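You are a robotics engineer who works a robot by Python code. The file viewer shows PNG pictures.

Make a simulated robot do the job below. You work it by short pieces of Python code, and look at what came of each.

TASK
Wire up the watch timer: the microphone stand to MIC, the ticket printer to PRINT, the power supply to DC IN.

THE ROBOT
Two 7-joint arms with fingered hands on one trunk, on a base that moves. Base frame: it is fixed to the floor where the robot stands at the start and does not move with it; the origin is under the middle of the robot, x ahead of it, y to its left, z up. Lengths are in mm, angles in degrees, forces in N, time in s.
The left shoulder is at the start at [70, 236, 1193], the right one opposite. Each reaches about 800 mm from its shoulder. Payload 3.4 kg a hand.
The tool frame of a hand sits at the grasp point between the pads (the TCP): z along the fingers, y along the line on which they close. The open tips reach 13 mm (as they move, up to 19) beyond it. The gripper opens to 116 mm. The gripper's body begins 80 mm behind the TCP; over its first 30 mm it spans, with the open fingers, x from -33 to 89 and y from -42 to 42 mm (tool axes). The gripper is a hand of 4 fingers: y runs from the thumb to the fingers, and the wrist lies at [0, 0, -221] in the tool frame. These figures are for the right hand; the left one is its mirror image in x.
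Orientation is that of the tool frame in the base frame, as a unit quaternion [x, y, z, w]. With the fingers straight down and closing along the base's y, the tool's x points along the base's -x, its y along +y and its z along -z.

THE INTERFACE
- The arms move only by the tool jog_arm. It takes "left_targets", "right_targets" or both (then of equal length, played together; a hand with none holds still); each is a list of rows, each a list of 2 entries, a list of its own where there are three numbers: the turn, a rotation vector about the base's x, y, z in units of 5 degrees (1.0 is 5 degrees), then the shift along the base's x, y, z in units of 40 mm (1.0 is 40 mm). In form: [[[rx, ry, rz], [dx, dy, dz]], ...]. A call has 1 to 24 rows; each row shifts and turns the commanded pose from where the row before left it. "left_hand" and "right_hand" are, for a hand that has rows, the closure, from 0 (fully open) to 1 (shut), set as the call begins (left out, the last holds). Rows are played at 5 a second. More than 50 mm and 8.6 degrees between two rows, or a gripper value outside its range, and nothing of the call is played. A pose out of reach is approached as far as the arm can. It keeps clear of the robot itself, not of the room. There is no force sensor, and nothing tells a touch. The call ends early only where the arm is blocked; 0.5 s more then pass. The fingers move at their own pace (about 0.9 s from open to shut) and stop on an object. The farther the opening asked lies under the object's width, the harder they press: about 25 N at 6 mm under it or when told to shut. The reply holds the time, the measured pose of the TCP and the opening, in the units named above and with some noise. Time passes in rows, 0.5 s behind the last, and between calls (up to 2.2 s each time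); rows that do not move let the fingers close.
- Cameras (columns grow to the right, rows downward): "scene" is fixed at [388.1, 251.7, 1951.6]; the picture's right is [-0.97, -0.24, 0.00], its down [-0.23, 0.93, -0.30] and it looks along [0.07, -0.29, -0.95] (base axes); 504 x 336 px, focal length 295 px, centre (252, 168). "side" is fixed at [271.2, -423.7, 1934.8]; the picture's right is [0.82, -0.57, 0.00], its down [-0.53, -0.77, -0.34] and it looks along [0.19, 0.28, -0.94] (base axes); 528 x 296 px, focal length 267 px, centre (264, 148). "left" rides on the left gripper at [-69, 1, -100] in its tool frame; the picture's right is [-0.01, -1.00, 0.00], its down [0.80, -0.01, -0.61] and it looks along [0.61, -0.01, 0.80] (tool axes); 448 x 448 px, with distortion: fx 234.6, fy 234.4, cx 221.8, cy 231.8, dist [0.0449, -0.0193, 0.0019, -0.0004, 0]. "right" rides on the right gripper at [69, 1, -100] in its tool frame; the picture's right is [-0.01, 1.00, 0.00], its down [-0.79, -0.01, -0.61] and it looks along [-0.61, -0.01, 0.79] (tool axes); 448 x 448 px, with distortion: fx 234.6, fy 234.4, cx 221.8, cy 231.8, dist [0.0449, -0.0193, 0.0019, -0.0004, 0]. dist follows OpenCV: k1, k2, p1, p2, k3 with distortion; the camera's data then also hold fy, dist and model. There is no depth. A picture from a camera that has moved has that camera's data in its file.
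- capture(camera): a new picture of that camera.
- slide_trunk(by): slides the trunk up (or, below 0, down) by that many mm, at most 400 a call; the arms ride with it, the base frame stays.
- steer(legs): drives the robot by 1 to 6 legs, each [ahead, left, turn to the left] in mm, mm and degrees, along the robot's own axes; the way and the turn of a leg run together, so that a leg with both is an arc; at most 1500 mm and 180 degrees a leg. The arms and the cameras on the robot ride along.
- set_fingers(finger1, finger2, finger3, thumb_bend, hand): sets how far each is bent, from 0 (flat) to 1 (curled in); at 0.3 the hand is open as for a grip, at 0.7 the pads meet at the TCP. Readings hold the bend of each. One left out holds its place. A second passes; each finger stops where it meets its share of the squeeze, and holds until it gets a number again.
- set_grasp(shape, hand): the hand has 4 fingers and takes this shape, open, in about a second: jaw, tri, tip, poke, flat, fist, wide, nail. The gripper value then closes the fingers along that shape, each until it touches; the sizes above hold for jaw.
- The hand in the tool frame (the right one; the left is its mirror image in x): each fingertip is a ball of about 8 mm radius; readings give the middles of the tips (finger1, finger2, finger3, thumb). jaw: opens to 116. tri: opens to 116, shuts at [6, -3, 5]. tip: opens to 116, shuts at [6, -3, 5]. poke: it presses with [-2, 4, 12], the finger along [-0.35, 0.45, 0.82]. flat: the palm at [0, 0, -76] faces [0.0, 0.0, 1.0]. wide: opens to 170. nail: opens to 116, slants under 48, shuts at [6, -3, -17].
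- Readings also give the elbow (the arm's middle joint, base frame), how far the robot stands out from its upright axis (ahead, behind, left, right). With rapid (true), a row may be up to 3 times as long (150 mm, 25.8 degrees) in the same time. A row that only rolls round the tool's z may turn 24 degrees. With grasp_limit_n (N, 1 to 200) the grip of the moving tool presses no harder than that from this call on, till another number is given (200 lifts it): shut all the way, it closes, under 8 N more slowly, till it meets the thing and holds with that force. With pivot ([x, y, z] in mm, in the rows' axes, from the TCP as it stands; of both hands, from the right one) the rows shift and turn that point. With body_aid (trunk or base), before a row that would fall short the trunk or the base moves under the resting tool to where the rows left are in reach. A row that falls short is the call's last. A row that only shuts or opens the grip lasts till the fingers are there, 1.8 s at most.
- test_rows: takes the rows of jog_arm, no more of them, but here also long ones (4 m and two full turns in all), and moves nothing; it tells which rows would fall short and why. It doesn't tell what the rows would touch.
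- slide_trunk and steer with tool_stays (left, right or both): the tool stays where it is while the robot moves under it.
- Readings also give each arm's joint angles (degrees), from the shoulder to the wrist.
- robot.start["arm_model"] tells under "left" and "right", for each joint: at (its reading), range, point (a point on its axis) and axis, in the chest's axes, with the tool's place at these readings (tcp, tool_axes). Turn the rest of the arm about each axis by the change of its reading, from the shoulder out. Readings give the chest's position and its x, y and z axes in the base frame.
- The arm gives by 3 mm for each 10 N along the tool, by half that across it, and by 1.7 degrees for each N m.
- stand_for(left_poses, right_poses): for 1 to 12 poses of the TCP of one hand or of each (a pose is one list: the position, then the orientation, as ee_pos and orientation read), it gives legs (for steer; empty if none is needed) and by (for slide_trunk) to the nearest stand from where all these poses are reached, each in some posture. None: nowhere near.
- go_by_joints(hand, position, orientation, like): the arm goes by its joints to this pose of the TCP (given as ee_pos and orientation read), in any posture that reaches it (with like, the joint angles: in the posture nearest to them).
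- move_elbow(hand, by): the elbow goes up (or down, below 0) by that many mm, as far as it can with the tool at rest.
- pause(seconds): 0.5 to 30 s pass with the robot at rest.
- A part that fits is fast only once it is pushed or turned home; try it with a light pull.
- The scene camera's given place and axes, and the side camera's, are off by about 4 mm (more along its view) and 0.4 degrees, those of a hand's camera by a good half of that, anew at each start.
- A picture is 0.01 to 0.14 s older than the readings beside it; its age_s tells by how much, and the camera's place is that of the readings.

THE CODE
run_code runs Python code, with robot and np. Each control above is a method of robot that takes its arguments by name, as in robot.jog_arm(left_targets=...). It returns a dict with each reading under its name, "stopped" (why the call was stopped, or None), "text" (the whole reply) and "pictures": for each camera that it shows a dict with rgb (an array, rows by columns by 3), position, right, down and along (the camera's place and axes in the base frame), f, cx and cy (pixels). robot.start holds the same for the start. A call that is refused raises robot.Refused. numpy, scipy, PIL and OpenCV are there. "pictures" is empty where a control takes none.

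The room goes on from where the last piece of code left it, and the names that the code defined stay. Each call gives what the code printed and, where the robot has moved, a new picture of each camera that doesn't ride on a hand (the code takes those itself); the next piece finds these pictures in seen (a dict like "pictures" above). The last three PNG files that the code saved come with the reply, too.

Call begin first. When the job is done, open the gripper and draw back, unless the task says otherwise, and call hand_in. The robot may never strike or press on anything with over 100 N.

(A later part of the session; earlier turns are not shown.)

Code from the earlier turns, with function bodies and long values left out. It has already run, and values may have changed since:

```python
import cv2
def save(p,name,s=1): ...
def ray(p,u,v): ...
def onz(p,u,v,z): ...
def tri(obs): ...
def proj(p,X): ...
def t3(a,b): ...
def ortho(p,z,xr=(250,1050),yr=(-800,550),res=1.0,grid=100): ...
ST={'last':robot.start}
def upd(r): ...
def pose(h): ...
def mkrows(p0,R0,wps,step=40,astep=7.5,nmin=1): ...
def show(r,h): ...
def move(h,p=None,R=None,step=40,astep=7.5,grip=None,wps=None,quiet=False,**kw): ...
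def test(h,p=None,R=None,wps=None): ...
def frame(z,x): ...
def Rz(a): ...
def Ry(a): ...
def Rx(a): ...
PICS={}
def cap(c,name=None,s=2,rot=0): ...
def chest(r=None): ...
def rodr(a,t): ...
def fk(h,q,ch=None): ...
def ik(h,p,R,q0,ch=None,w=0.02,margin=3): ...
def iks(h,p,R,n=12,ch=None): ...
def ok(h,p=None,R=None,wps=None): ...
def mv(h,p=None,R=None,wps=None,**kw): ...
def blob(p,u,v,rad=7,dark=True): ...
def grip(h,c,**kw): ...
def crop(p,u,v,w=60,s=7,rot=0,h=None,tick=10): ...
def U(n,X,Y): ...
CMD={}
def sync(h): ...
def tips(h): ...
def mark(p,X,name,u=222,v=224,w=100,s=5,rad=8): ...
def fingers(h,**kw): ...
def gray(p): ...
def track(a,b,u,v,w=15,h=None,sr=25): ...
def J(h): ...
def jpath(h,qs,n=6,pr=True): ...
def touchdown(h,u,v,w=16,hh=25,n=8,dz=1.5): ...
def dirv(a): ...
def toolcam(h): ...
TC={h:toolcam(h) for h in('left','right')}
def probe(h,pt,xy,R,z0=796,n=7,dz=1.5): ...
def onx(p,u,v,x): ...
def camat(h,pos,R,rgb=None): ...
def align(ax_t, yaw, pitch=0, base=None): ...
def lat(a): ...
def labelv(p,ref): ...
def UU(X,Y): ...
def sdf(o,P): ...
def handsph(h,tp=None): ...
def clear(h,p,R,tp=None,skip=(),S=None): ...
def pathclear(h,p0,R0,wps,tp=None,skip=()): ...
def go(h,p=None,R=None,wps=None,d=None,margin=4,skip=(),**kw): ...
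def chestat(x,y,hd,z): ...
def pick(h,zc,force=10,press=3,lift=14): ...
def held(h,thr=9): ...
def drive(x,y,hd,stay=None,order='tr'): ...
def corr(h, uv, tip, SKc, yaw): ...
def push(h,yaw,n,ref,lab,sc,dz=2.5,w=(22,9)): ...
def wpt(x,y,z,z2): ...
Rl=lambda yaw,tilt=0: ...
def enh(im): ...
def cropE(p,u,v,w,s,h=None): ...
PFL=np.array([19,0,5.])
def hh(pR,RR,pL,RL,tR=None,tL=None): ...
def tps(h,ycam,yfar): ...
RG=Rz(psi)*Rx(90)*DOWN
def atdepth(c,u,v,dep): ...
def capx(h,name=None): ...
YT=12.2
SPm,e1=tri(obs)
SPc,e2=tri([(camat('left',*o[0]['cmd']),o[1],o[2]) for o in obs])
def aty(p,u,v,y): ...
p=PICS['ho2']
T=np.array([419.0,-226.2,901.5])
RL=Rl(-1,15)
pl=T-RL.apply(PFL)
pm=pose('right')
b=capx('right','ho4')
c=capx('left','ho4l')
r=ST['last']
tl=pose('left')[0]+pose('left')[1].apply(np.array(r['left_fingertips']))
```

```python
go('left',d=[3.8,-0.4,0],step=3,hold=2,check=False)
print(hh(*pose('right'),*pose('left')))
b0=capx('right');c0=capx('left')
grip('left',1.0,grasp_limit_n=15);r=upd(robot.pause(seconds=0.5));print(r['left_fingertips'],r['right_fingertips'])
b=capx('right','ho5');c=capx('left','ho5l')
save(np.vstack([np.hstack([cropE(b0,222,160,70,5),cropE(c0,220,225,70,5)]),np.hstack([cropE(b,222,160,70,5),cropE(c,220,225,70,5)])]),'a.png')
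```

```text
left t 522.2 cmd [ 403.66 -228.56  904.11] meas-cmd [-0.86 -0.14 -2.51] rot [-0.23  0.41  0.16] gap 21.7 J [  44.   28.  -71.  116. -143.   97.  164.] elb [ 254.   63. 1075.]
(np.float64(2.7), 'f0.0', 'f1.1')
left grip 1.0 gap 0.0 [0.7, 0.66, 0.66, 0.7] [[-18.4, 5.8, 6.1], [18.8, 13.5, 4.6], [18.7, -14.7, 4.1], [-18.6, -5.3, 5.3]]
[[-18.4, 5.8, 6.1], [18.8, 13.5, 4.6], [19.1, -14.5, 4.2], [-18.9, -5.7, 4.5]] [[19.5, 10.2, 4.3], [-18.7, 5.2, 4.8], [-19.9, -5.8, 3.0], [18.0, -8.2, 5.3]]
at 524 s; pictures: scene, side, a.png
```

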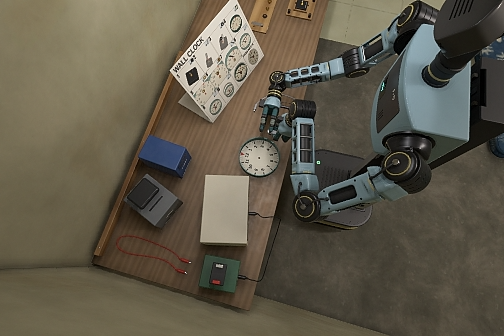

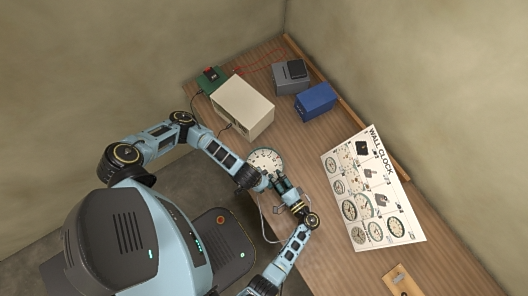

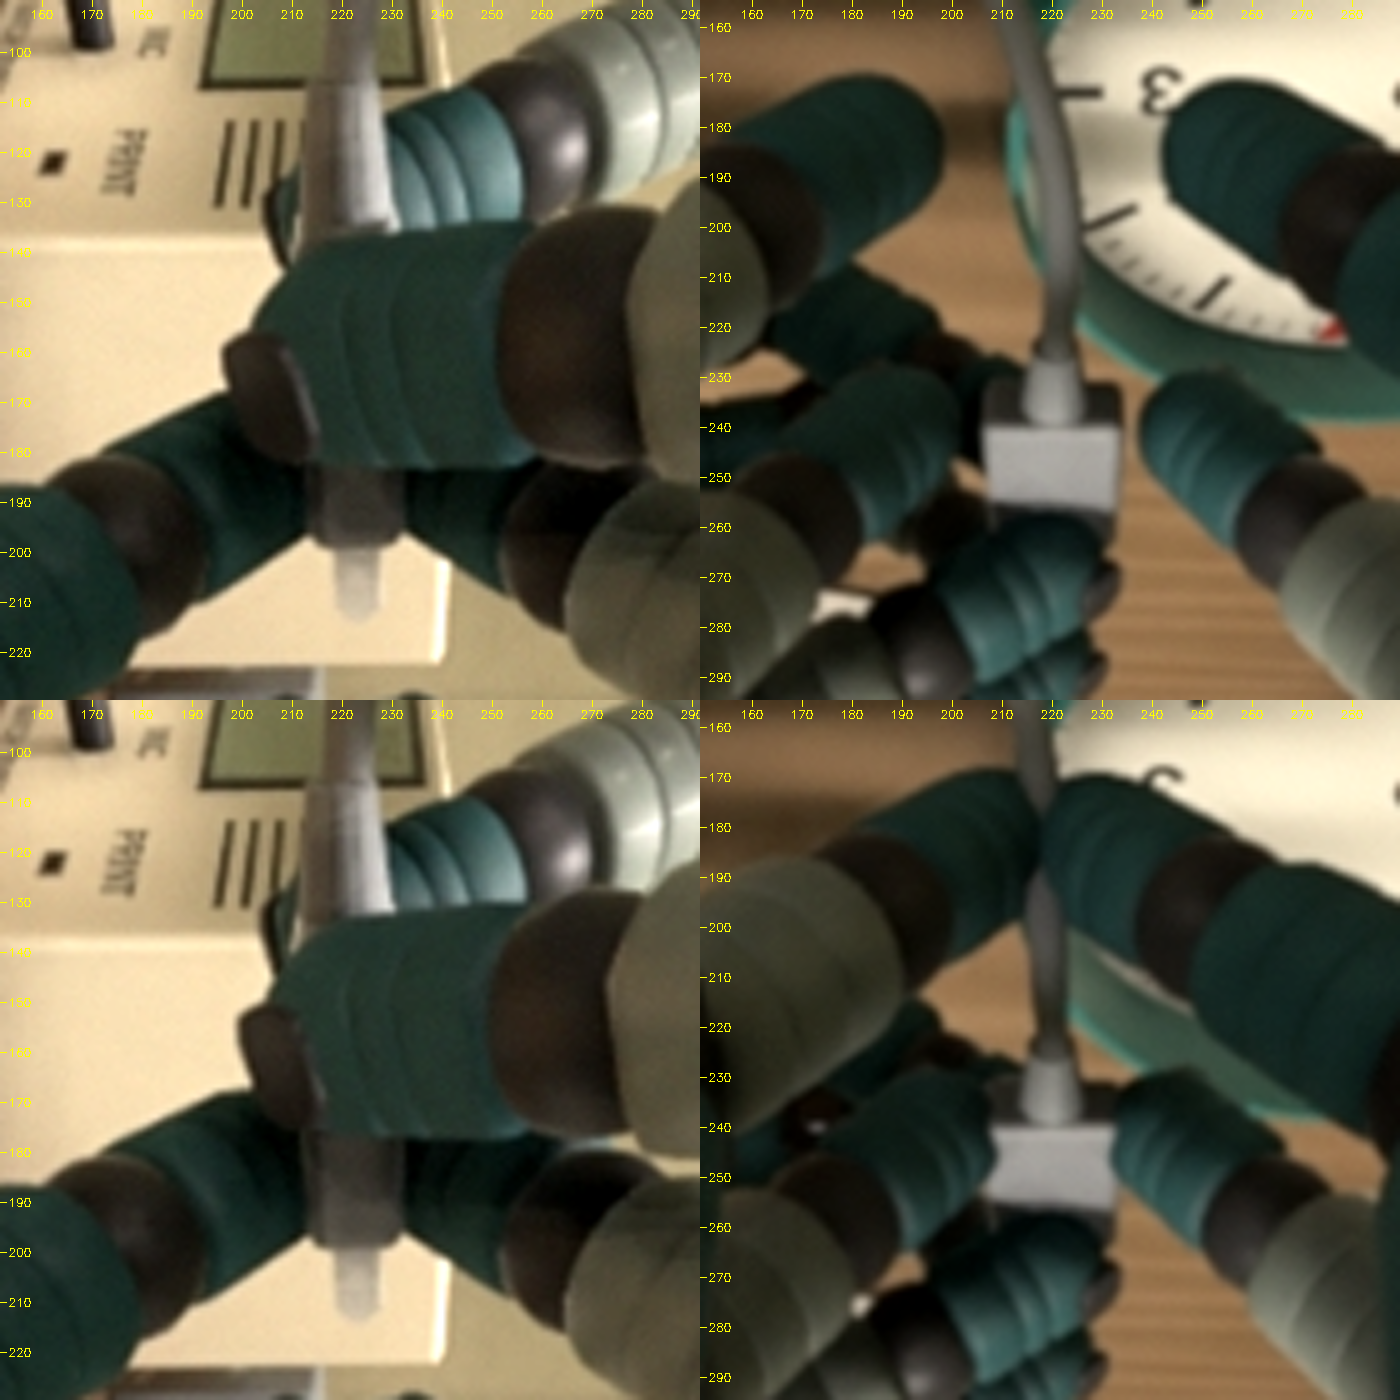

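```python
print(hh(*pose('right'),*pose('left'),tR=tps('right',18,18)))
for d in ([3,-5,0],[10,-20,0],[10,-40,0]):print(hh(pose('right')[0]+d,pose('right')[1],*pose('left'),tR=tps('right',18,18)))
grip('right',0.83,grasp_limit_n=200)
c1=capx('left')
p0=CMD['right'][0]
go('right',wps=[(p0+[4,-4,0],RG),(p0+[10,-30,0],RG)],step=8,hold=1)
b=capx('right','ho6');c=capx('left','ho6l')
print(ST['last']['left_fingertips'])
save(np.hstack([cropE(b,222,160,70,5),cropE(c1,220,235,70,5),cropE(c,220,235,70,5)]),'a.png')
```

```text
(np.float64(3.4), 'f0.0', 'f1.1')
(np.float64(6.9), 'f0.1', 'f1.1')
(np.float64(13.0), 'tip0', 'f1.2')
(np.float64(16.3), 'tip0', 'f1.1')
right grip 0.83 gap 19.7 [0.63, 0.64, 0.64, 0.63] [[18.2, 18.9, 5.6], [-19.1, 16.3, 5.0], [-18.8, -17.7, 3.9], [18.4, -17.9, 5.0]]
right t 528.6 cmd [ 467. -265.  900.] meas-cmd [1.7 0.4 0.7] rot [ 0.16  0.24 -0.08] gap 19.7 J [ 19.  10. -23.  60. -69.  76.  75.] elb [ 187. -551. 1005.]
[[-18.4, 5.8, 6.1], [18.8, 13.5, 4.6], [19.1, -14.5, 4.2], [-18.9, -5.7, 4.5]]
at 530 s; pictures: scene, side
```

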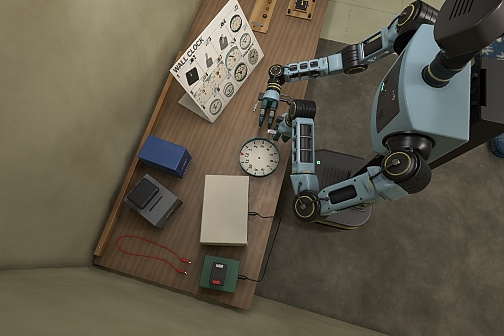

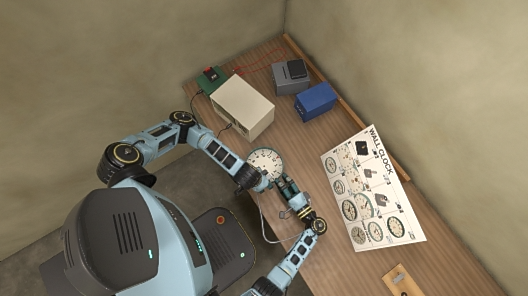

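```python
save(np.hstack([cropE(b,222,140,60,5,h=80),cropE(c1,220,235,50,5,h=80),cropE(c,220,235,50,5,h=80)]),'b.png')
save(cropE(c,220,255,25,16),'c.png')
```

```text
at 530 s; pictures: b.png, c.png
```

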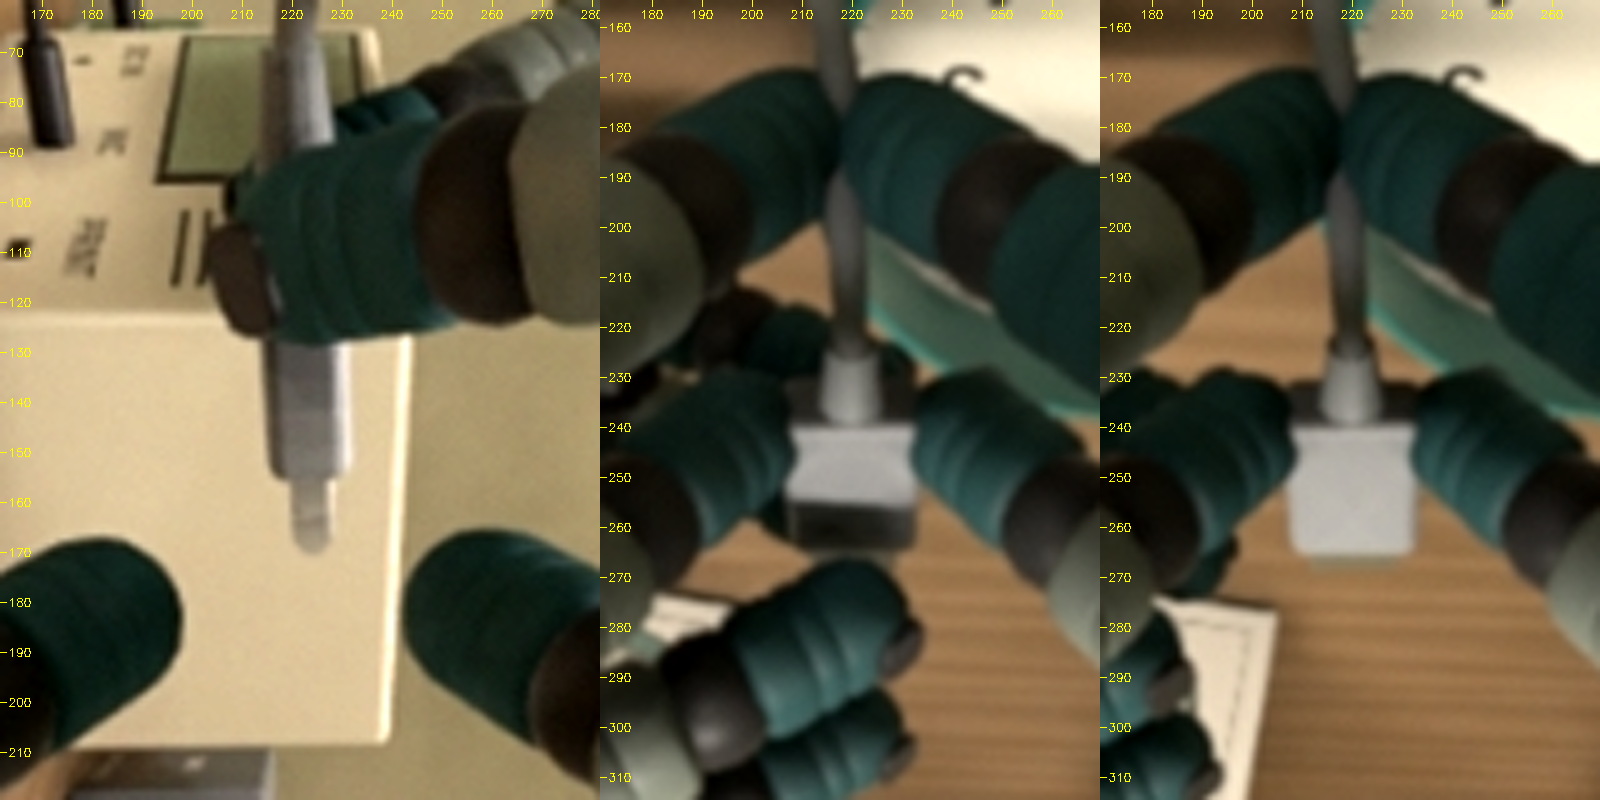

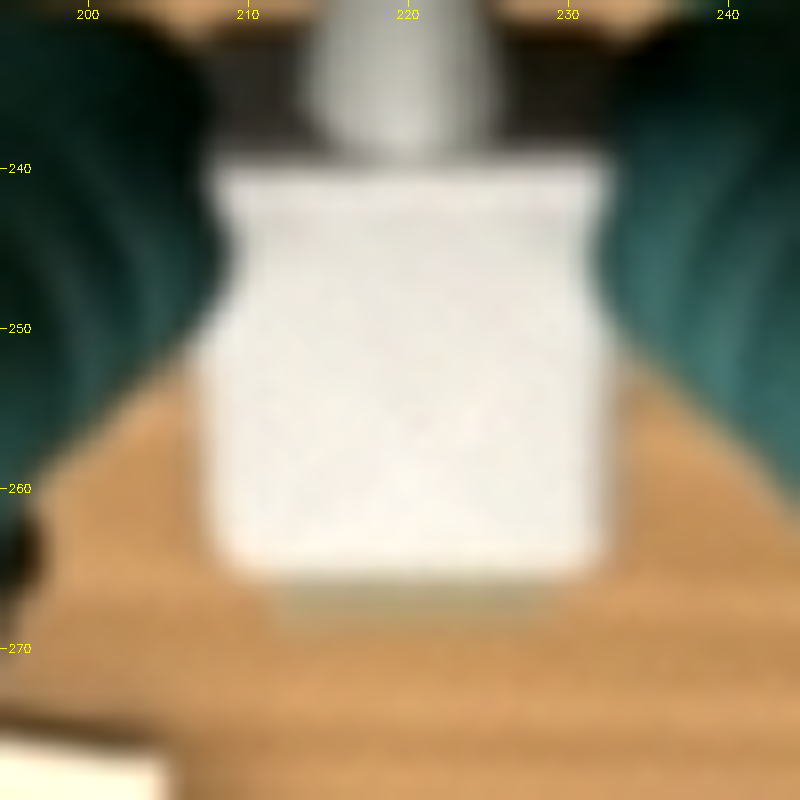

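```python
b=PICS['ho6'];c=PICS['ho6l']
pL,RLm=c['meas'];print(pL,b['meas'][0])
save(cropE(b,222,125,25,9,h=55),'b.png')
for nm,uv,y in [('relief',(221,70),-231),('mid',(222.5,130),-236),('front',(223.3,155),-236),('tip',(224.2,170),-234)]:
    X=aty(b,*uv,y);print(nm,X,RLm.inv().apply(X-pL))
for nm,uv,z in [('rear top',(220,239.5),906),('front top',(220.2,265.3),906.5),('tip top',(220.3,269),904.8)]:
    X=onz(c,*uv,z);print(nm,X,RLm.inv().apply(X-pL))
print(SPm,SPc,YT)
```

```text
[ 402.9 -228.9  901.6] [ 468.7 -264.6  900.7]
relief [ 405.6  -231.    900.08] [2.25 2.05 2.17]
mid [ 430.01 -236.    900.51] [26.04  6.69  8.  ]
front [ 442.7  -236.    900.82] [38.38  6.5  10.93]
tip [ 452.01 -234.    901.26] [47.48  4.37 12.84]
rear top [ 410.41 -226.83  906.  ] [ 8.35 -2.15 -2.37]
front top [ 438.21 -227.05  906.5 ] [35.37 -2.34  4.2 ]
tip top [ 446.18 -227.1   904.8 ] [42.64 -2.43  7.87]
[463.43  12.65 818.71] [467.63  11.33 820.13] 12.2
at 530 s; pictures: b.png
```

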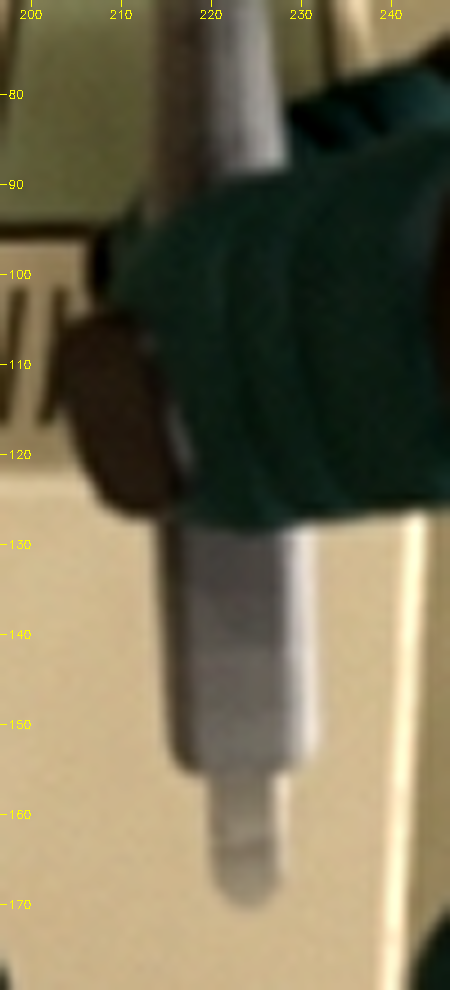

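```python
def plugmodel(h,vrear,vfront,vtip,u,tilt,A,hb=4.0,ht=2.25):
    cm=TC[h];sg=1 if h=='left' else -1
    a=np.array([sg*np.cos(np.radians(tilt)),0,np.sin(np.radians(tilt))]);up=np.array([sg*np.sin(np.radians(tilt)),0,-np.cos(np.radians(tilt))])
    out=[]
    for v,hh_ in((vrear,hb),(vfront,hb),(vtip,ht)):
        o,d=ray(cm,u,v);X=o+d*((A+hh_*up-o)@up)/(d@up);out.append(X-hh_*up)
    return np.array(out),(np.array(out)-A)@a
for dz in(4.4,5.4):
    print(plugmodel('left',239.5,265.3,269,220.2,13.5,np.array([19,0,dz])))
PM,_=plugmodel('left',239.5,265.3,269,220.2,13.5,np.array([19,0,4.9]))
tipL=PM[2];print(tipL)
RI=Rl(YT,13.5)
pre=SPc-15*dirv(YT)-RI.apply(tipL);print(pre,clear('left',pre,RI)[:3],clear('left',pre+24*dirv(YT),RI)[:3])
s0=cap('scene')
go('left',wps=[([400,-120,890],Rl(5,14)),(pre+[-5,-15,35],RI),(pre,RI)],step=20,hold=2)
c=capx('left','pr1');print(ST['last']['left_fingertips'])
save(np.hstack([cv2.resize(c['rgb'],(896,896),interpolation=cv2.INTER_CUBIC),cropE(c,220,265,32,14)]),'a.png')
```

```text
(array([[ 9.85, -0.43,  2.2 ],
       [36.84, -0.49,  8.68],
       [44.39, -0.5 , 10.49]]), array([-9.41, 18.35, 26.11]))
(array([[10.87, -0.42,  3.45],
       [38.19, -0.49, 10.01],
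       [45.8 , -0.49, 11.83]]), array([-8.36, 19.74, 27.56]))
[45.09 -0.5  11.16]
[407.67  -2.15 820.46] [(22.1, 'table', 'tip0'), (29.5, 'timer', 'tip1'), (37.6, 'dial', 'f1.1')] [(5.5, 'timer', 'tip1'), (22.1, 'table', 'tip0'), (34.3, 'dial', 'f0.1')]
left t 537.4 cmd [407.67  -2.15 820.46] meas-cmd [-2.27 -0.15 -3.16] rot [-0.52  0.17 -0.12] gap 0.0 J [  28.   64.  -63.  115. -138.   68.  156.] elb [ 152.  190. 1134.]
[[-18.4, 5.8, 6.1], [18.8, 13.5, 4.6], [19.1, -14.5, 4.2], [-18.9, -5.7, 4.5]]
at 538 s; pictures: scene, side, a.png
```

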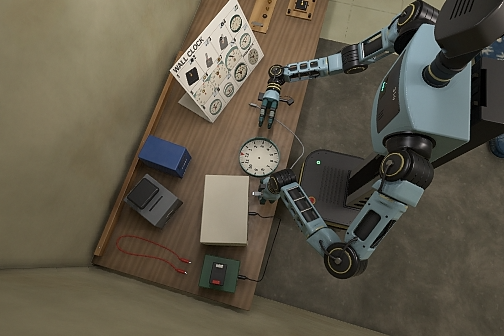

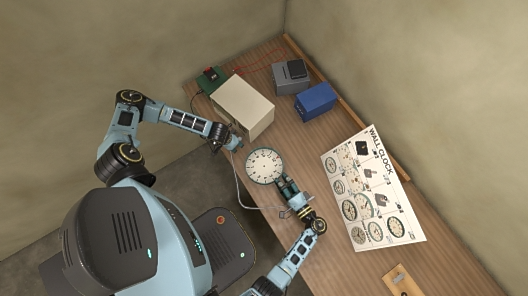

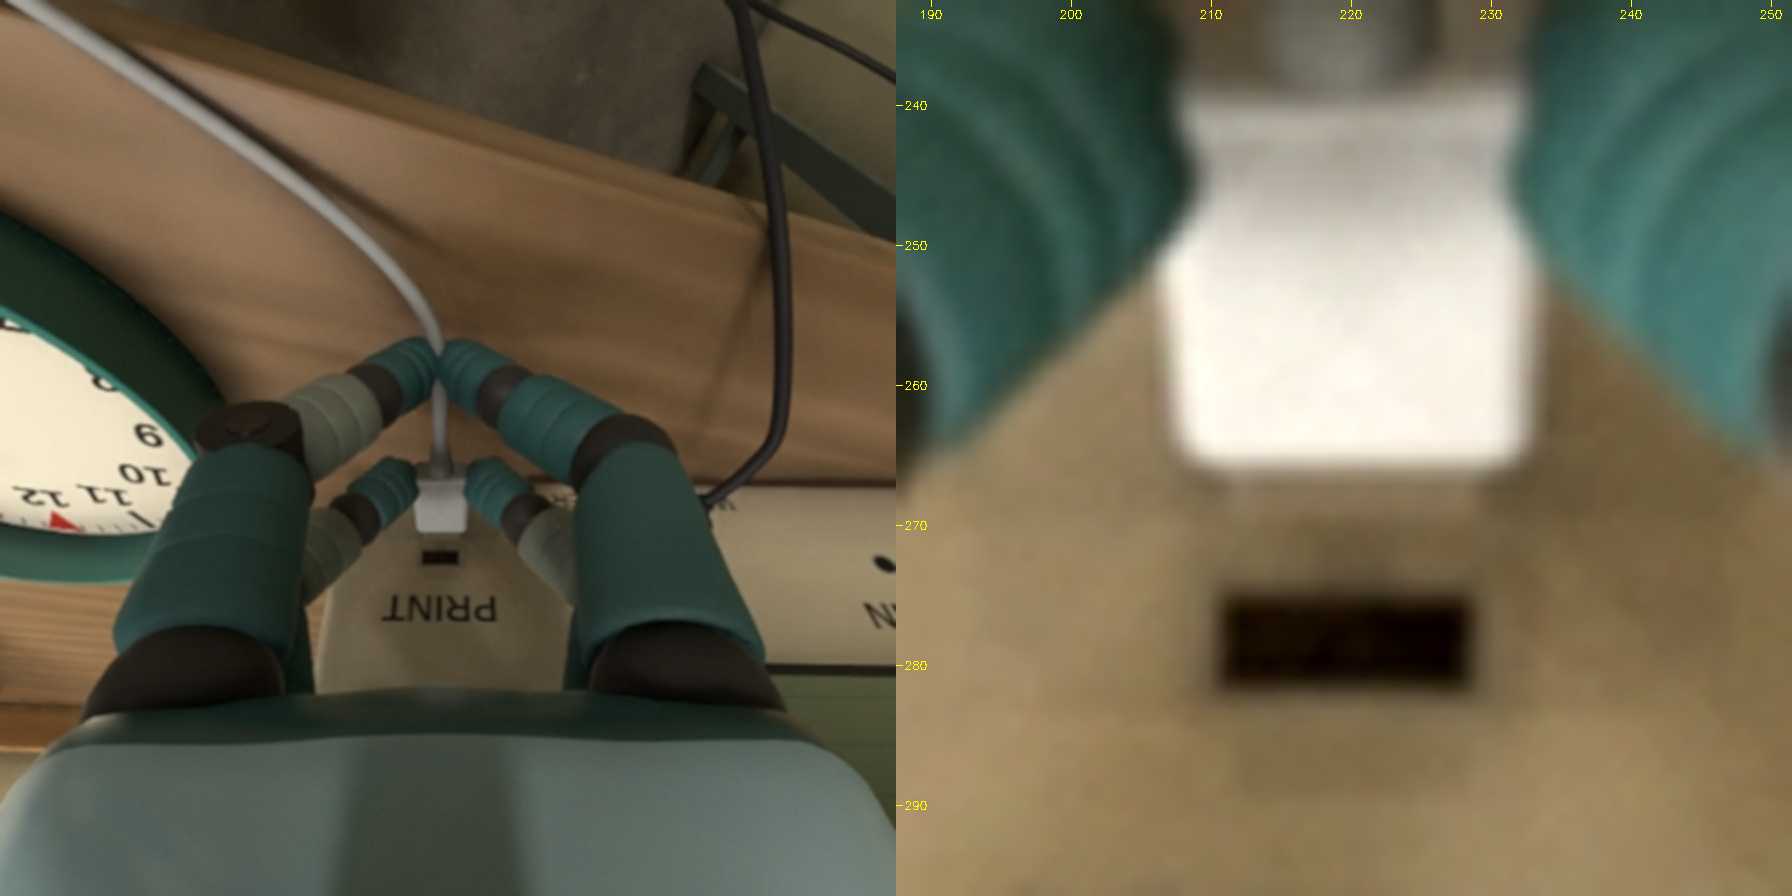

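```python
e,dist,X=corr('left',(219.7,278.4),tipL,SPc,YT);print(e,dist,X)
print(proj(camat('left',*CMD['left']),[CMD['left'][0]+RI.apply(tipL),SPc]))
pr1=c
go('left',d=e+9*dirv(YT),step=5,hold=2,check=False)
c=capx('left','pr2')
print(track(pr1,c,220,303,30,8,sr=20))
save(cropE(c,220,275,40,12),'a.png')
```

```text
[ 0.07 -0.33  1.44] 15.00000000000003 [467.7   11.   821.57]
[[220.24 266.14]
 [220.19 276.64]]
left t 542.0 cmd [416.54  -0.57 821.9 ] meas-cmd [-2.64  0.27 -1.7 ] rot [-0.42  0.18  0.  ] gap 0.0 J [  31.   64.  -64.  114. -137.   68.  155.] elb [ 154.  189. 1133.]
(array([-0.63, -8.02]), np.float32(0.85930115))
at 543 s; pictures: scene, side, a.png
```

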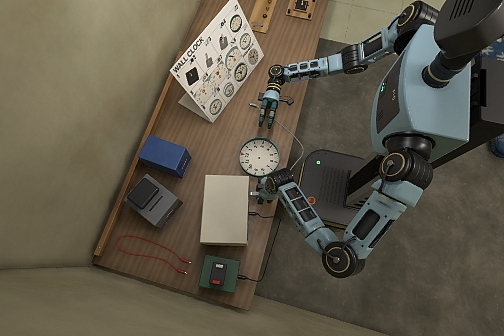

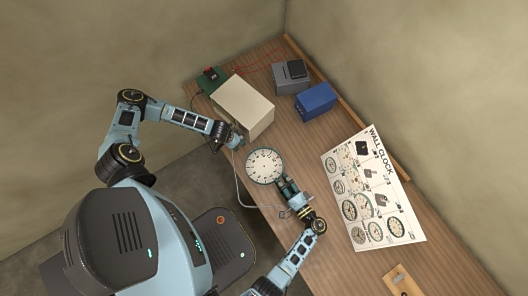

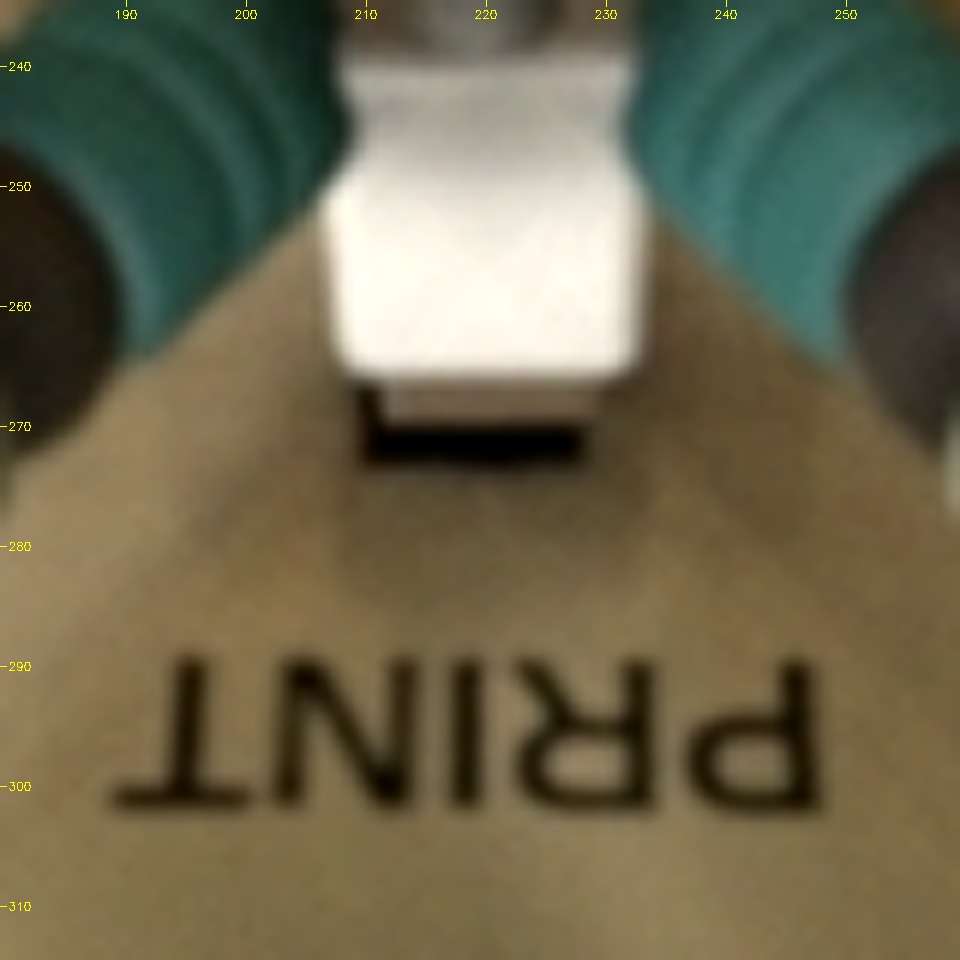

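```python
pr2=c
print(lat(YT))
go('left',d=-1.0*lat(YT)+[0,0,-0.6]+2.5*dirv(YT),step=5,hold=2,check=False)
c=capx('left','pr3')
print(track(pr2,c,218,296,32,9,sr=20))
save(cropE(c,220,275,40,12),'b.png')
```

```text
[-0.21  0.98  0.  ]
left t 546.5 cmd [419.2   -1.02 821.3 ] meas-cmd [-1.8   1.12 -3.1 ] rot [-0.41  0.06  0.  ] gap 0.0 J [  31.   63.  -64.  113. -136.   68.  155.] elb [ 157.  189. 1134.]
(array([ 0.96, -0.39]), np.float32(0.9533505))
at 547 s; pictures: scene, side, b.png
```

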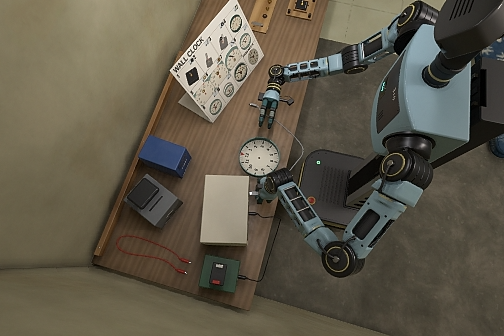

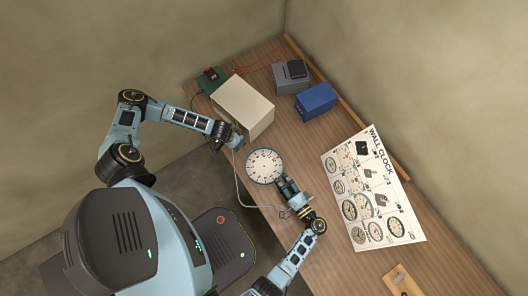

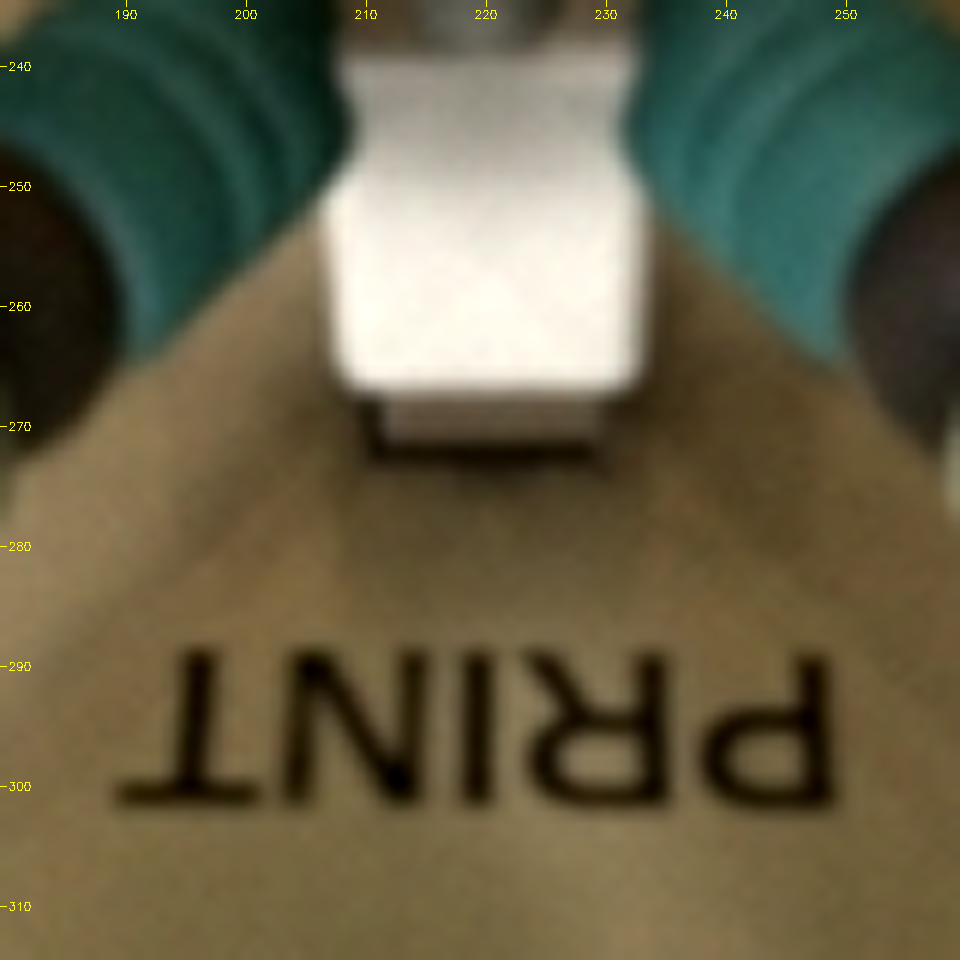

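```python
pr3=c
ims=[c]
go('left',d=-0.3*lat(YT)+[0,0,0.8]+1.5*dirv(YT),step=5,hold=2,check=False,margin=0)
c=capx('left');ims.append(c);print(track(pr3,c,219,296,32,9,sr=20))
go('left',d=2*dirv(YT),step=5,hold=2,check=False,margin=0)
c=capx('left');ims.append(c);print(track(pr3,c,219,296,32,9,sr=20))
save(np.hstack([cropE(p,220,265,28,10,h=42) for p in ims]),'a.png')
```

```text
left t 547.3 cmd [420.73  -1.   822.1 ] meas-cmd [-2.43  0.7  -3.6 ] rot [-0.42  0.18  0.  ] gap 0.0 J [  31.   63.  -64.  113. -136.   68.  155.] elb [ 158.  192. 1134.]
(array([ 0.74, -1.3 ]), np.float32(0.9566949))
left t 548.0 cmd [422.68  -0.58 822.1 ] meas-cmd [-2.38  0.88 -2.7 ] rot [-0.34  0.3   0.13] gap 0.0 J [  32.   62.  -64.  112. -136.   68.  155.] elb [ 158.  190. 1136.]
(array([ 1.8 , -2.23]), np.float32(0.9612083))
at 548 s; pictures: scene, side, a.png
```

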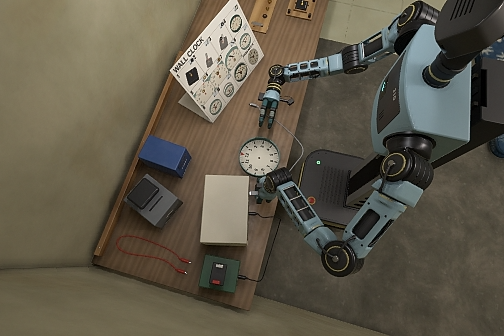

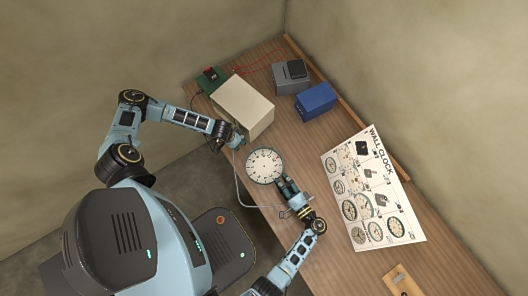

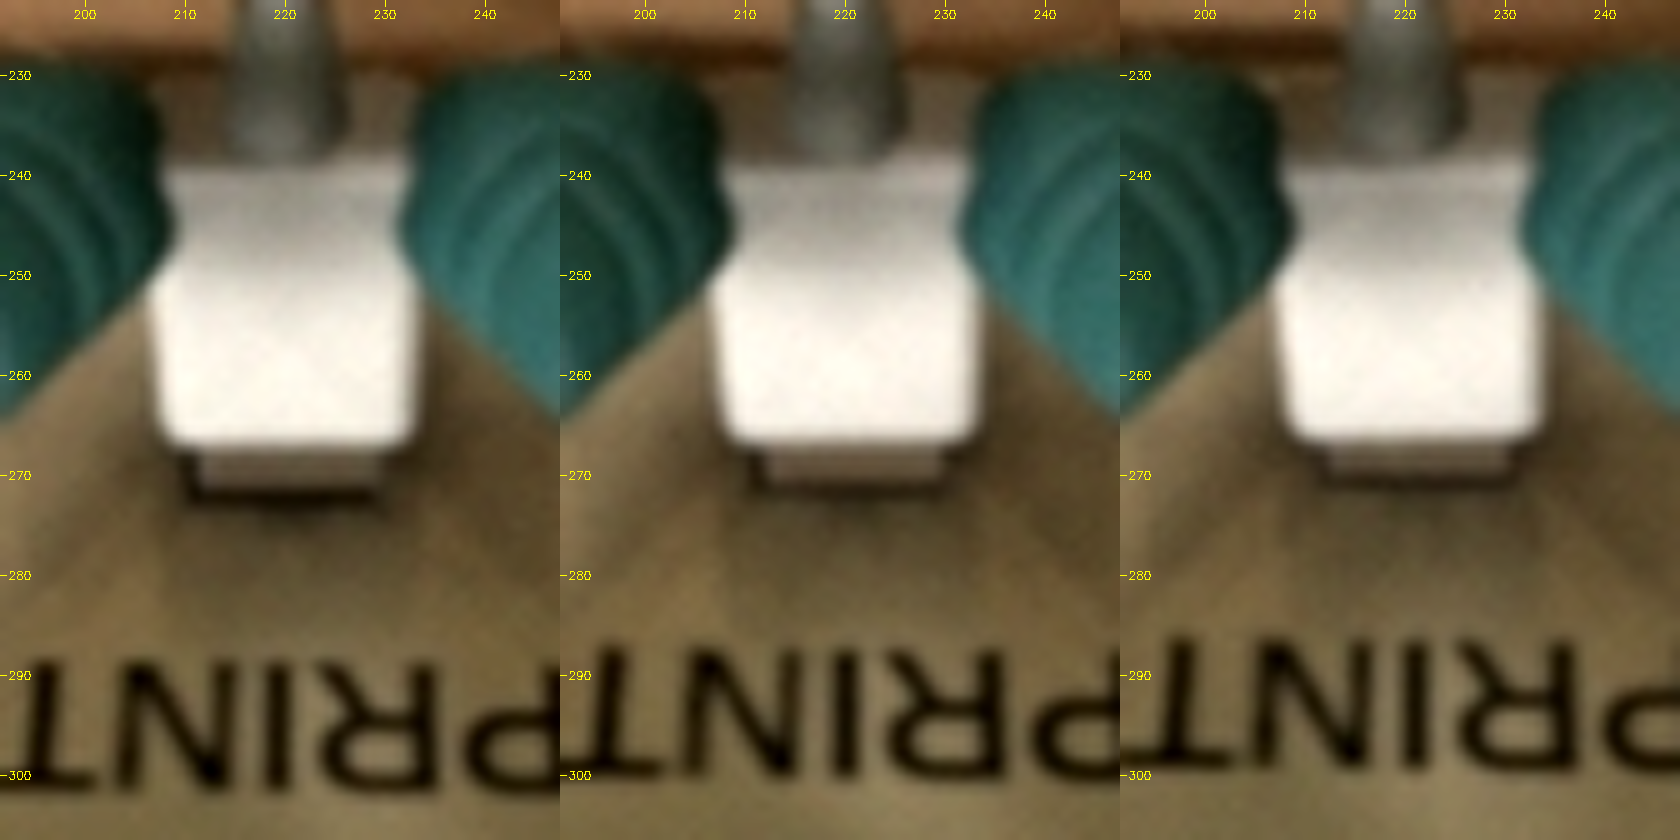

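```python
ref=c
print(proj(s0,[[463,12,927],[600,40,927]]))
go('left',d=0.6*lat(YT),hold=1,check=False,margin=0,quiet=True)
ims=push('left',YT,3,ref,(221,294),(206,177,8),dz=2.5,w=(32,9))
save(np.hstack([cropE(p,220,262,28,10,h=42) for p in ims]),'b.png')
```

```text
[[247.52 187.41]
 [208.38 185.98]]
defl -5.0 label [-0.64 -0.9 ] box px [-0.  0.] [ 13.5 -14.5]
defl -5.1 label [ 0.31 -1.52] box px [0. 0.] [ 13.5 -14.5]
defl -5.3 label [-0.07 -3.23] box px [-0.  0.] [ 13.5 -14.5]
at 551 s; pictures: scene, side, b.png
```

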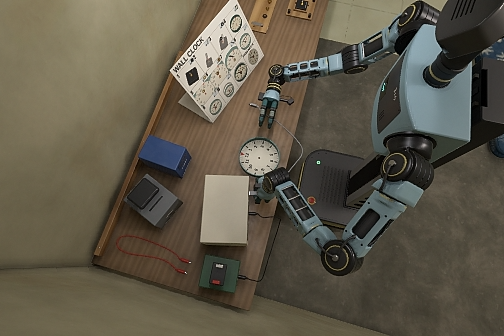

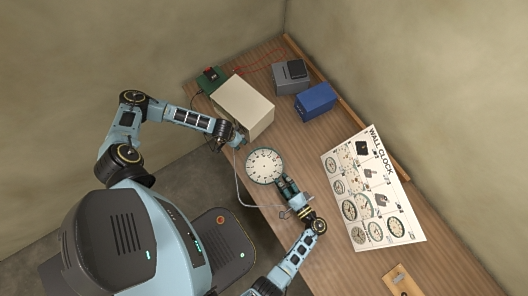

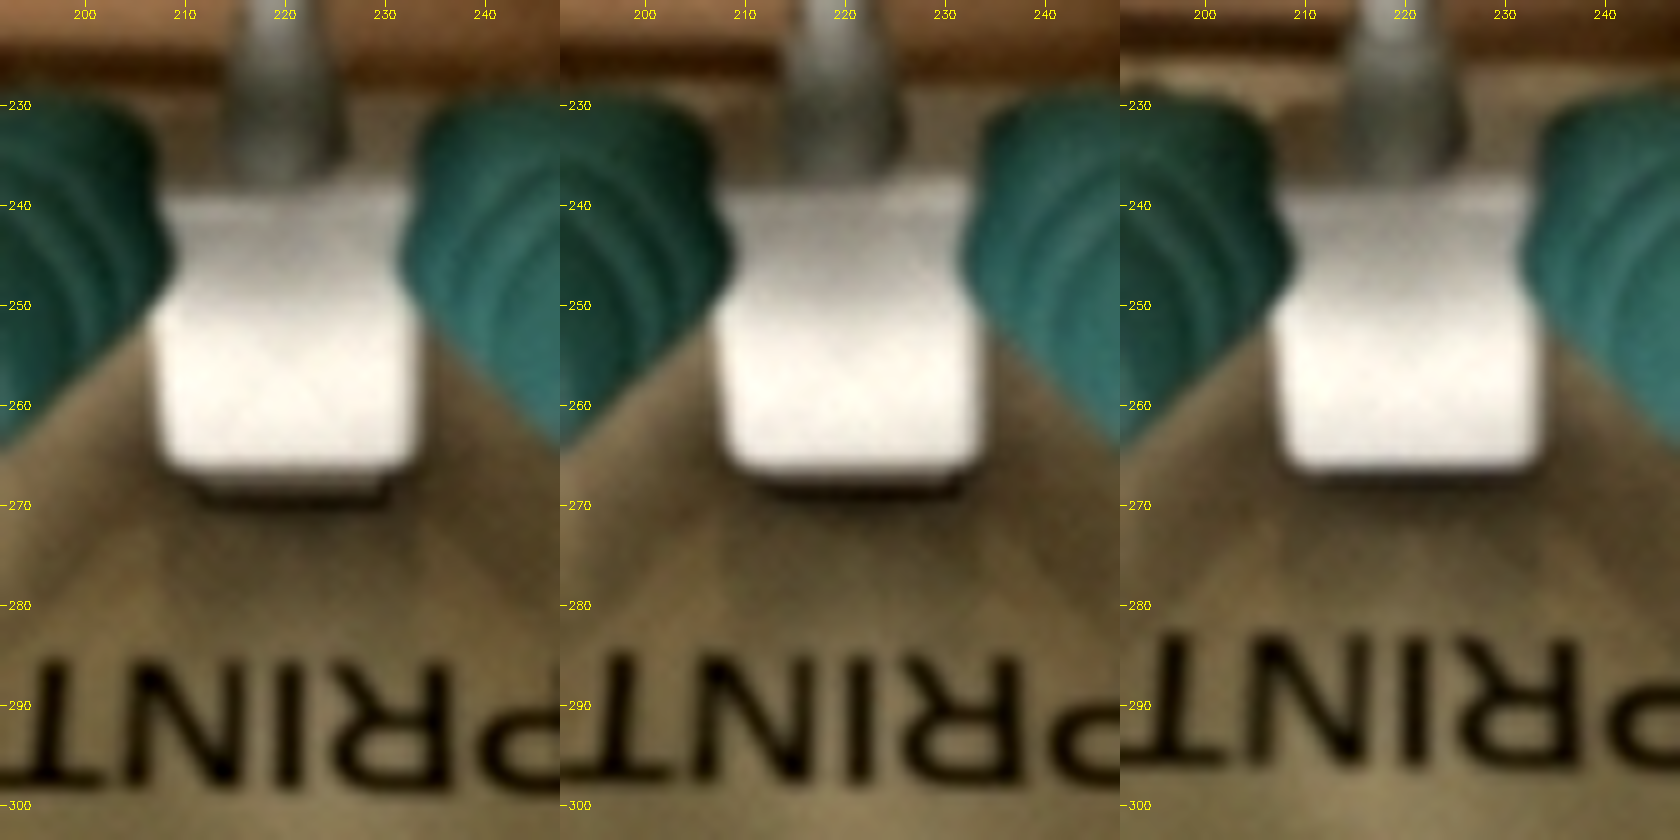

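```python
ims=push('left',YT,3,ref,(221,294),(206,177,8),dz=2.0,w=(32,9))
save(np.hstack([cropE(p,220,262,28,10,h=42) for p in ims]),'a.png')
```

```text
defl -6.0 label [-0.69 -5.  ] box px [-0.01  0.  ] [ 13.5 -14.5]
defl -8.0 label [-0.82 -5.92] box px [-0.14  0.01] [ 13.5 -14.5]
defl -6.0 label [-0.83 -7.03] box px [-0.85  0.1 ] [ 13.5 -14.5]
SLIDES
at 553 s; pictures: scene, side, a.png
```

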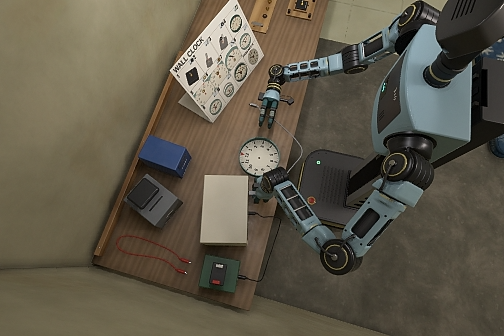

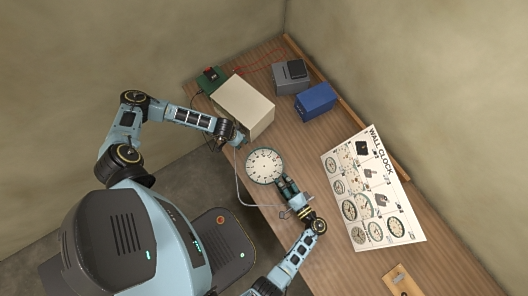

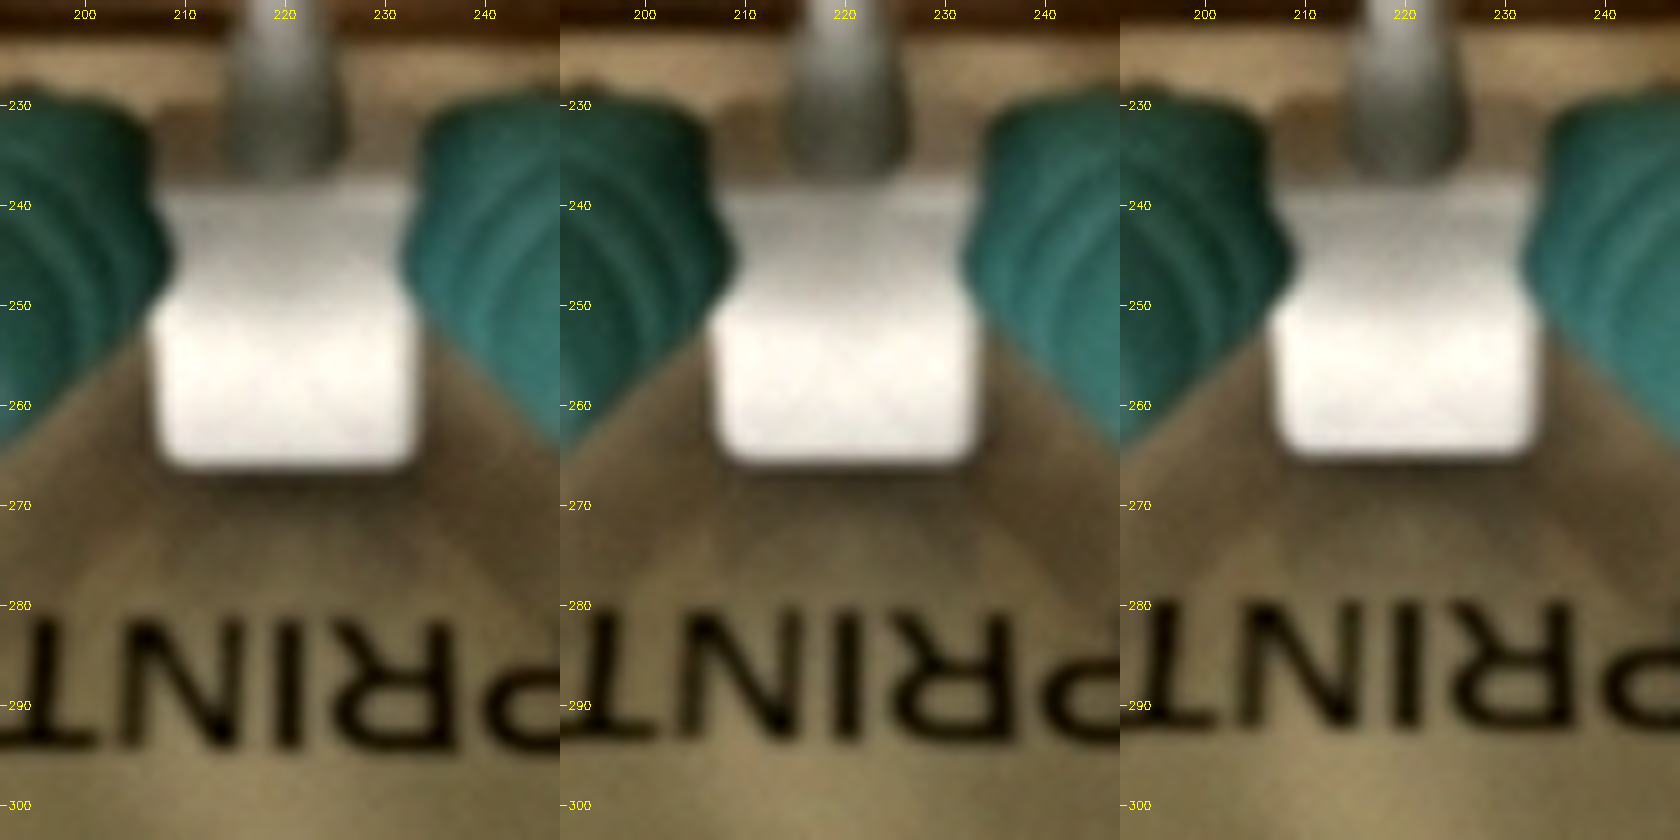

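```python
ims=[cap('left')]
for k in range(3):
    go('left',d=-2.2*dirv(YT),hold=2,check=False,margin=0,quiet=True)
    p=cap('left');ims.append(p);print('defl %.1f'%((pose('left')[0]-CMD['left'][0])@dirv(YT)),track(ims[0],p,220,286,32,9,sr=20)[0],track(ims[0],p,220,263,14,4,sr=8)[0])
Rv=Rz(25)*RG
camp=np.array([497,-170,900.]);pv=camp-Rv.apply(TC['right']['position']);print(pv,clear('right',pv,Rv)[:3],hh(pv,Rv,*pose('left')))
save(np.hstack([cropE(p,220,262,24,9,h=42) for p in ims]),'b.png')
```

```text
defl -4.1 [-0.16  0.46] [-0.17  0.42]
defl -3.2 [-0.22  0.95] [-0.21  0.81]
defl -1.3 [-0.25  0.63] [-0.21  0.61]
[516.64 -51.59 898.7 ] [(-14.8, 'card', 'wristj'), (18.3, 'timer', 'tip1'), (22.7, 'dial', 'f3.1')] (np.float64(33.6), 'tip3', 'f1.1')
at 555 s; pictures: scene, side, b.png
```

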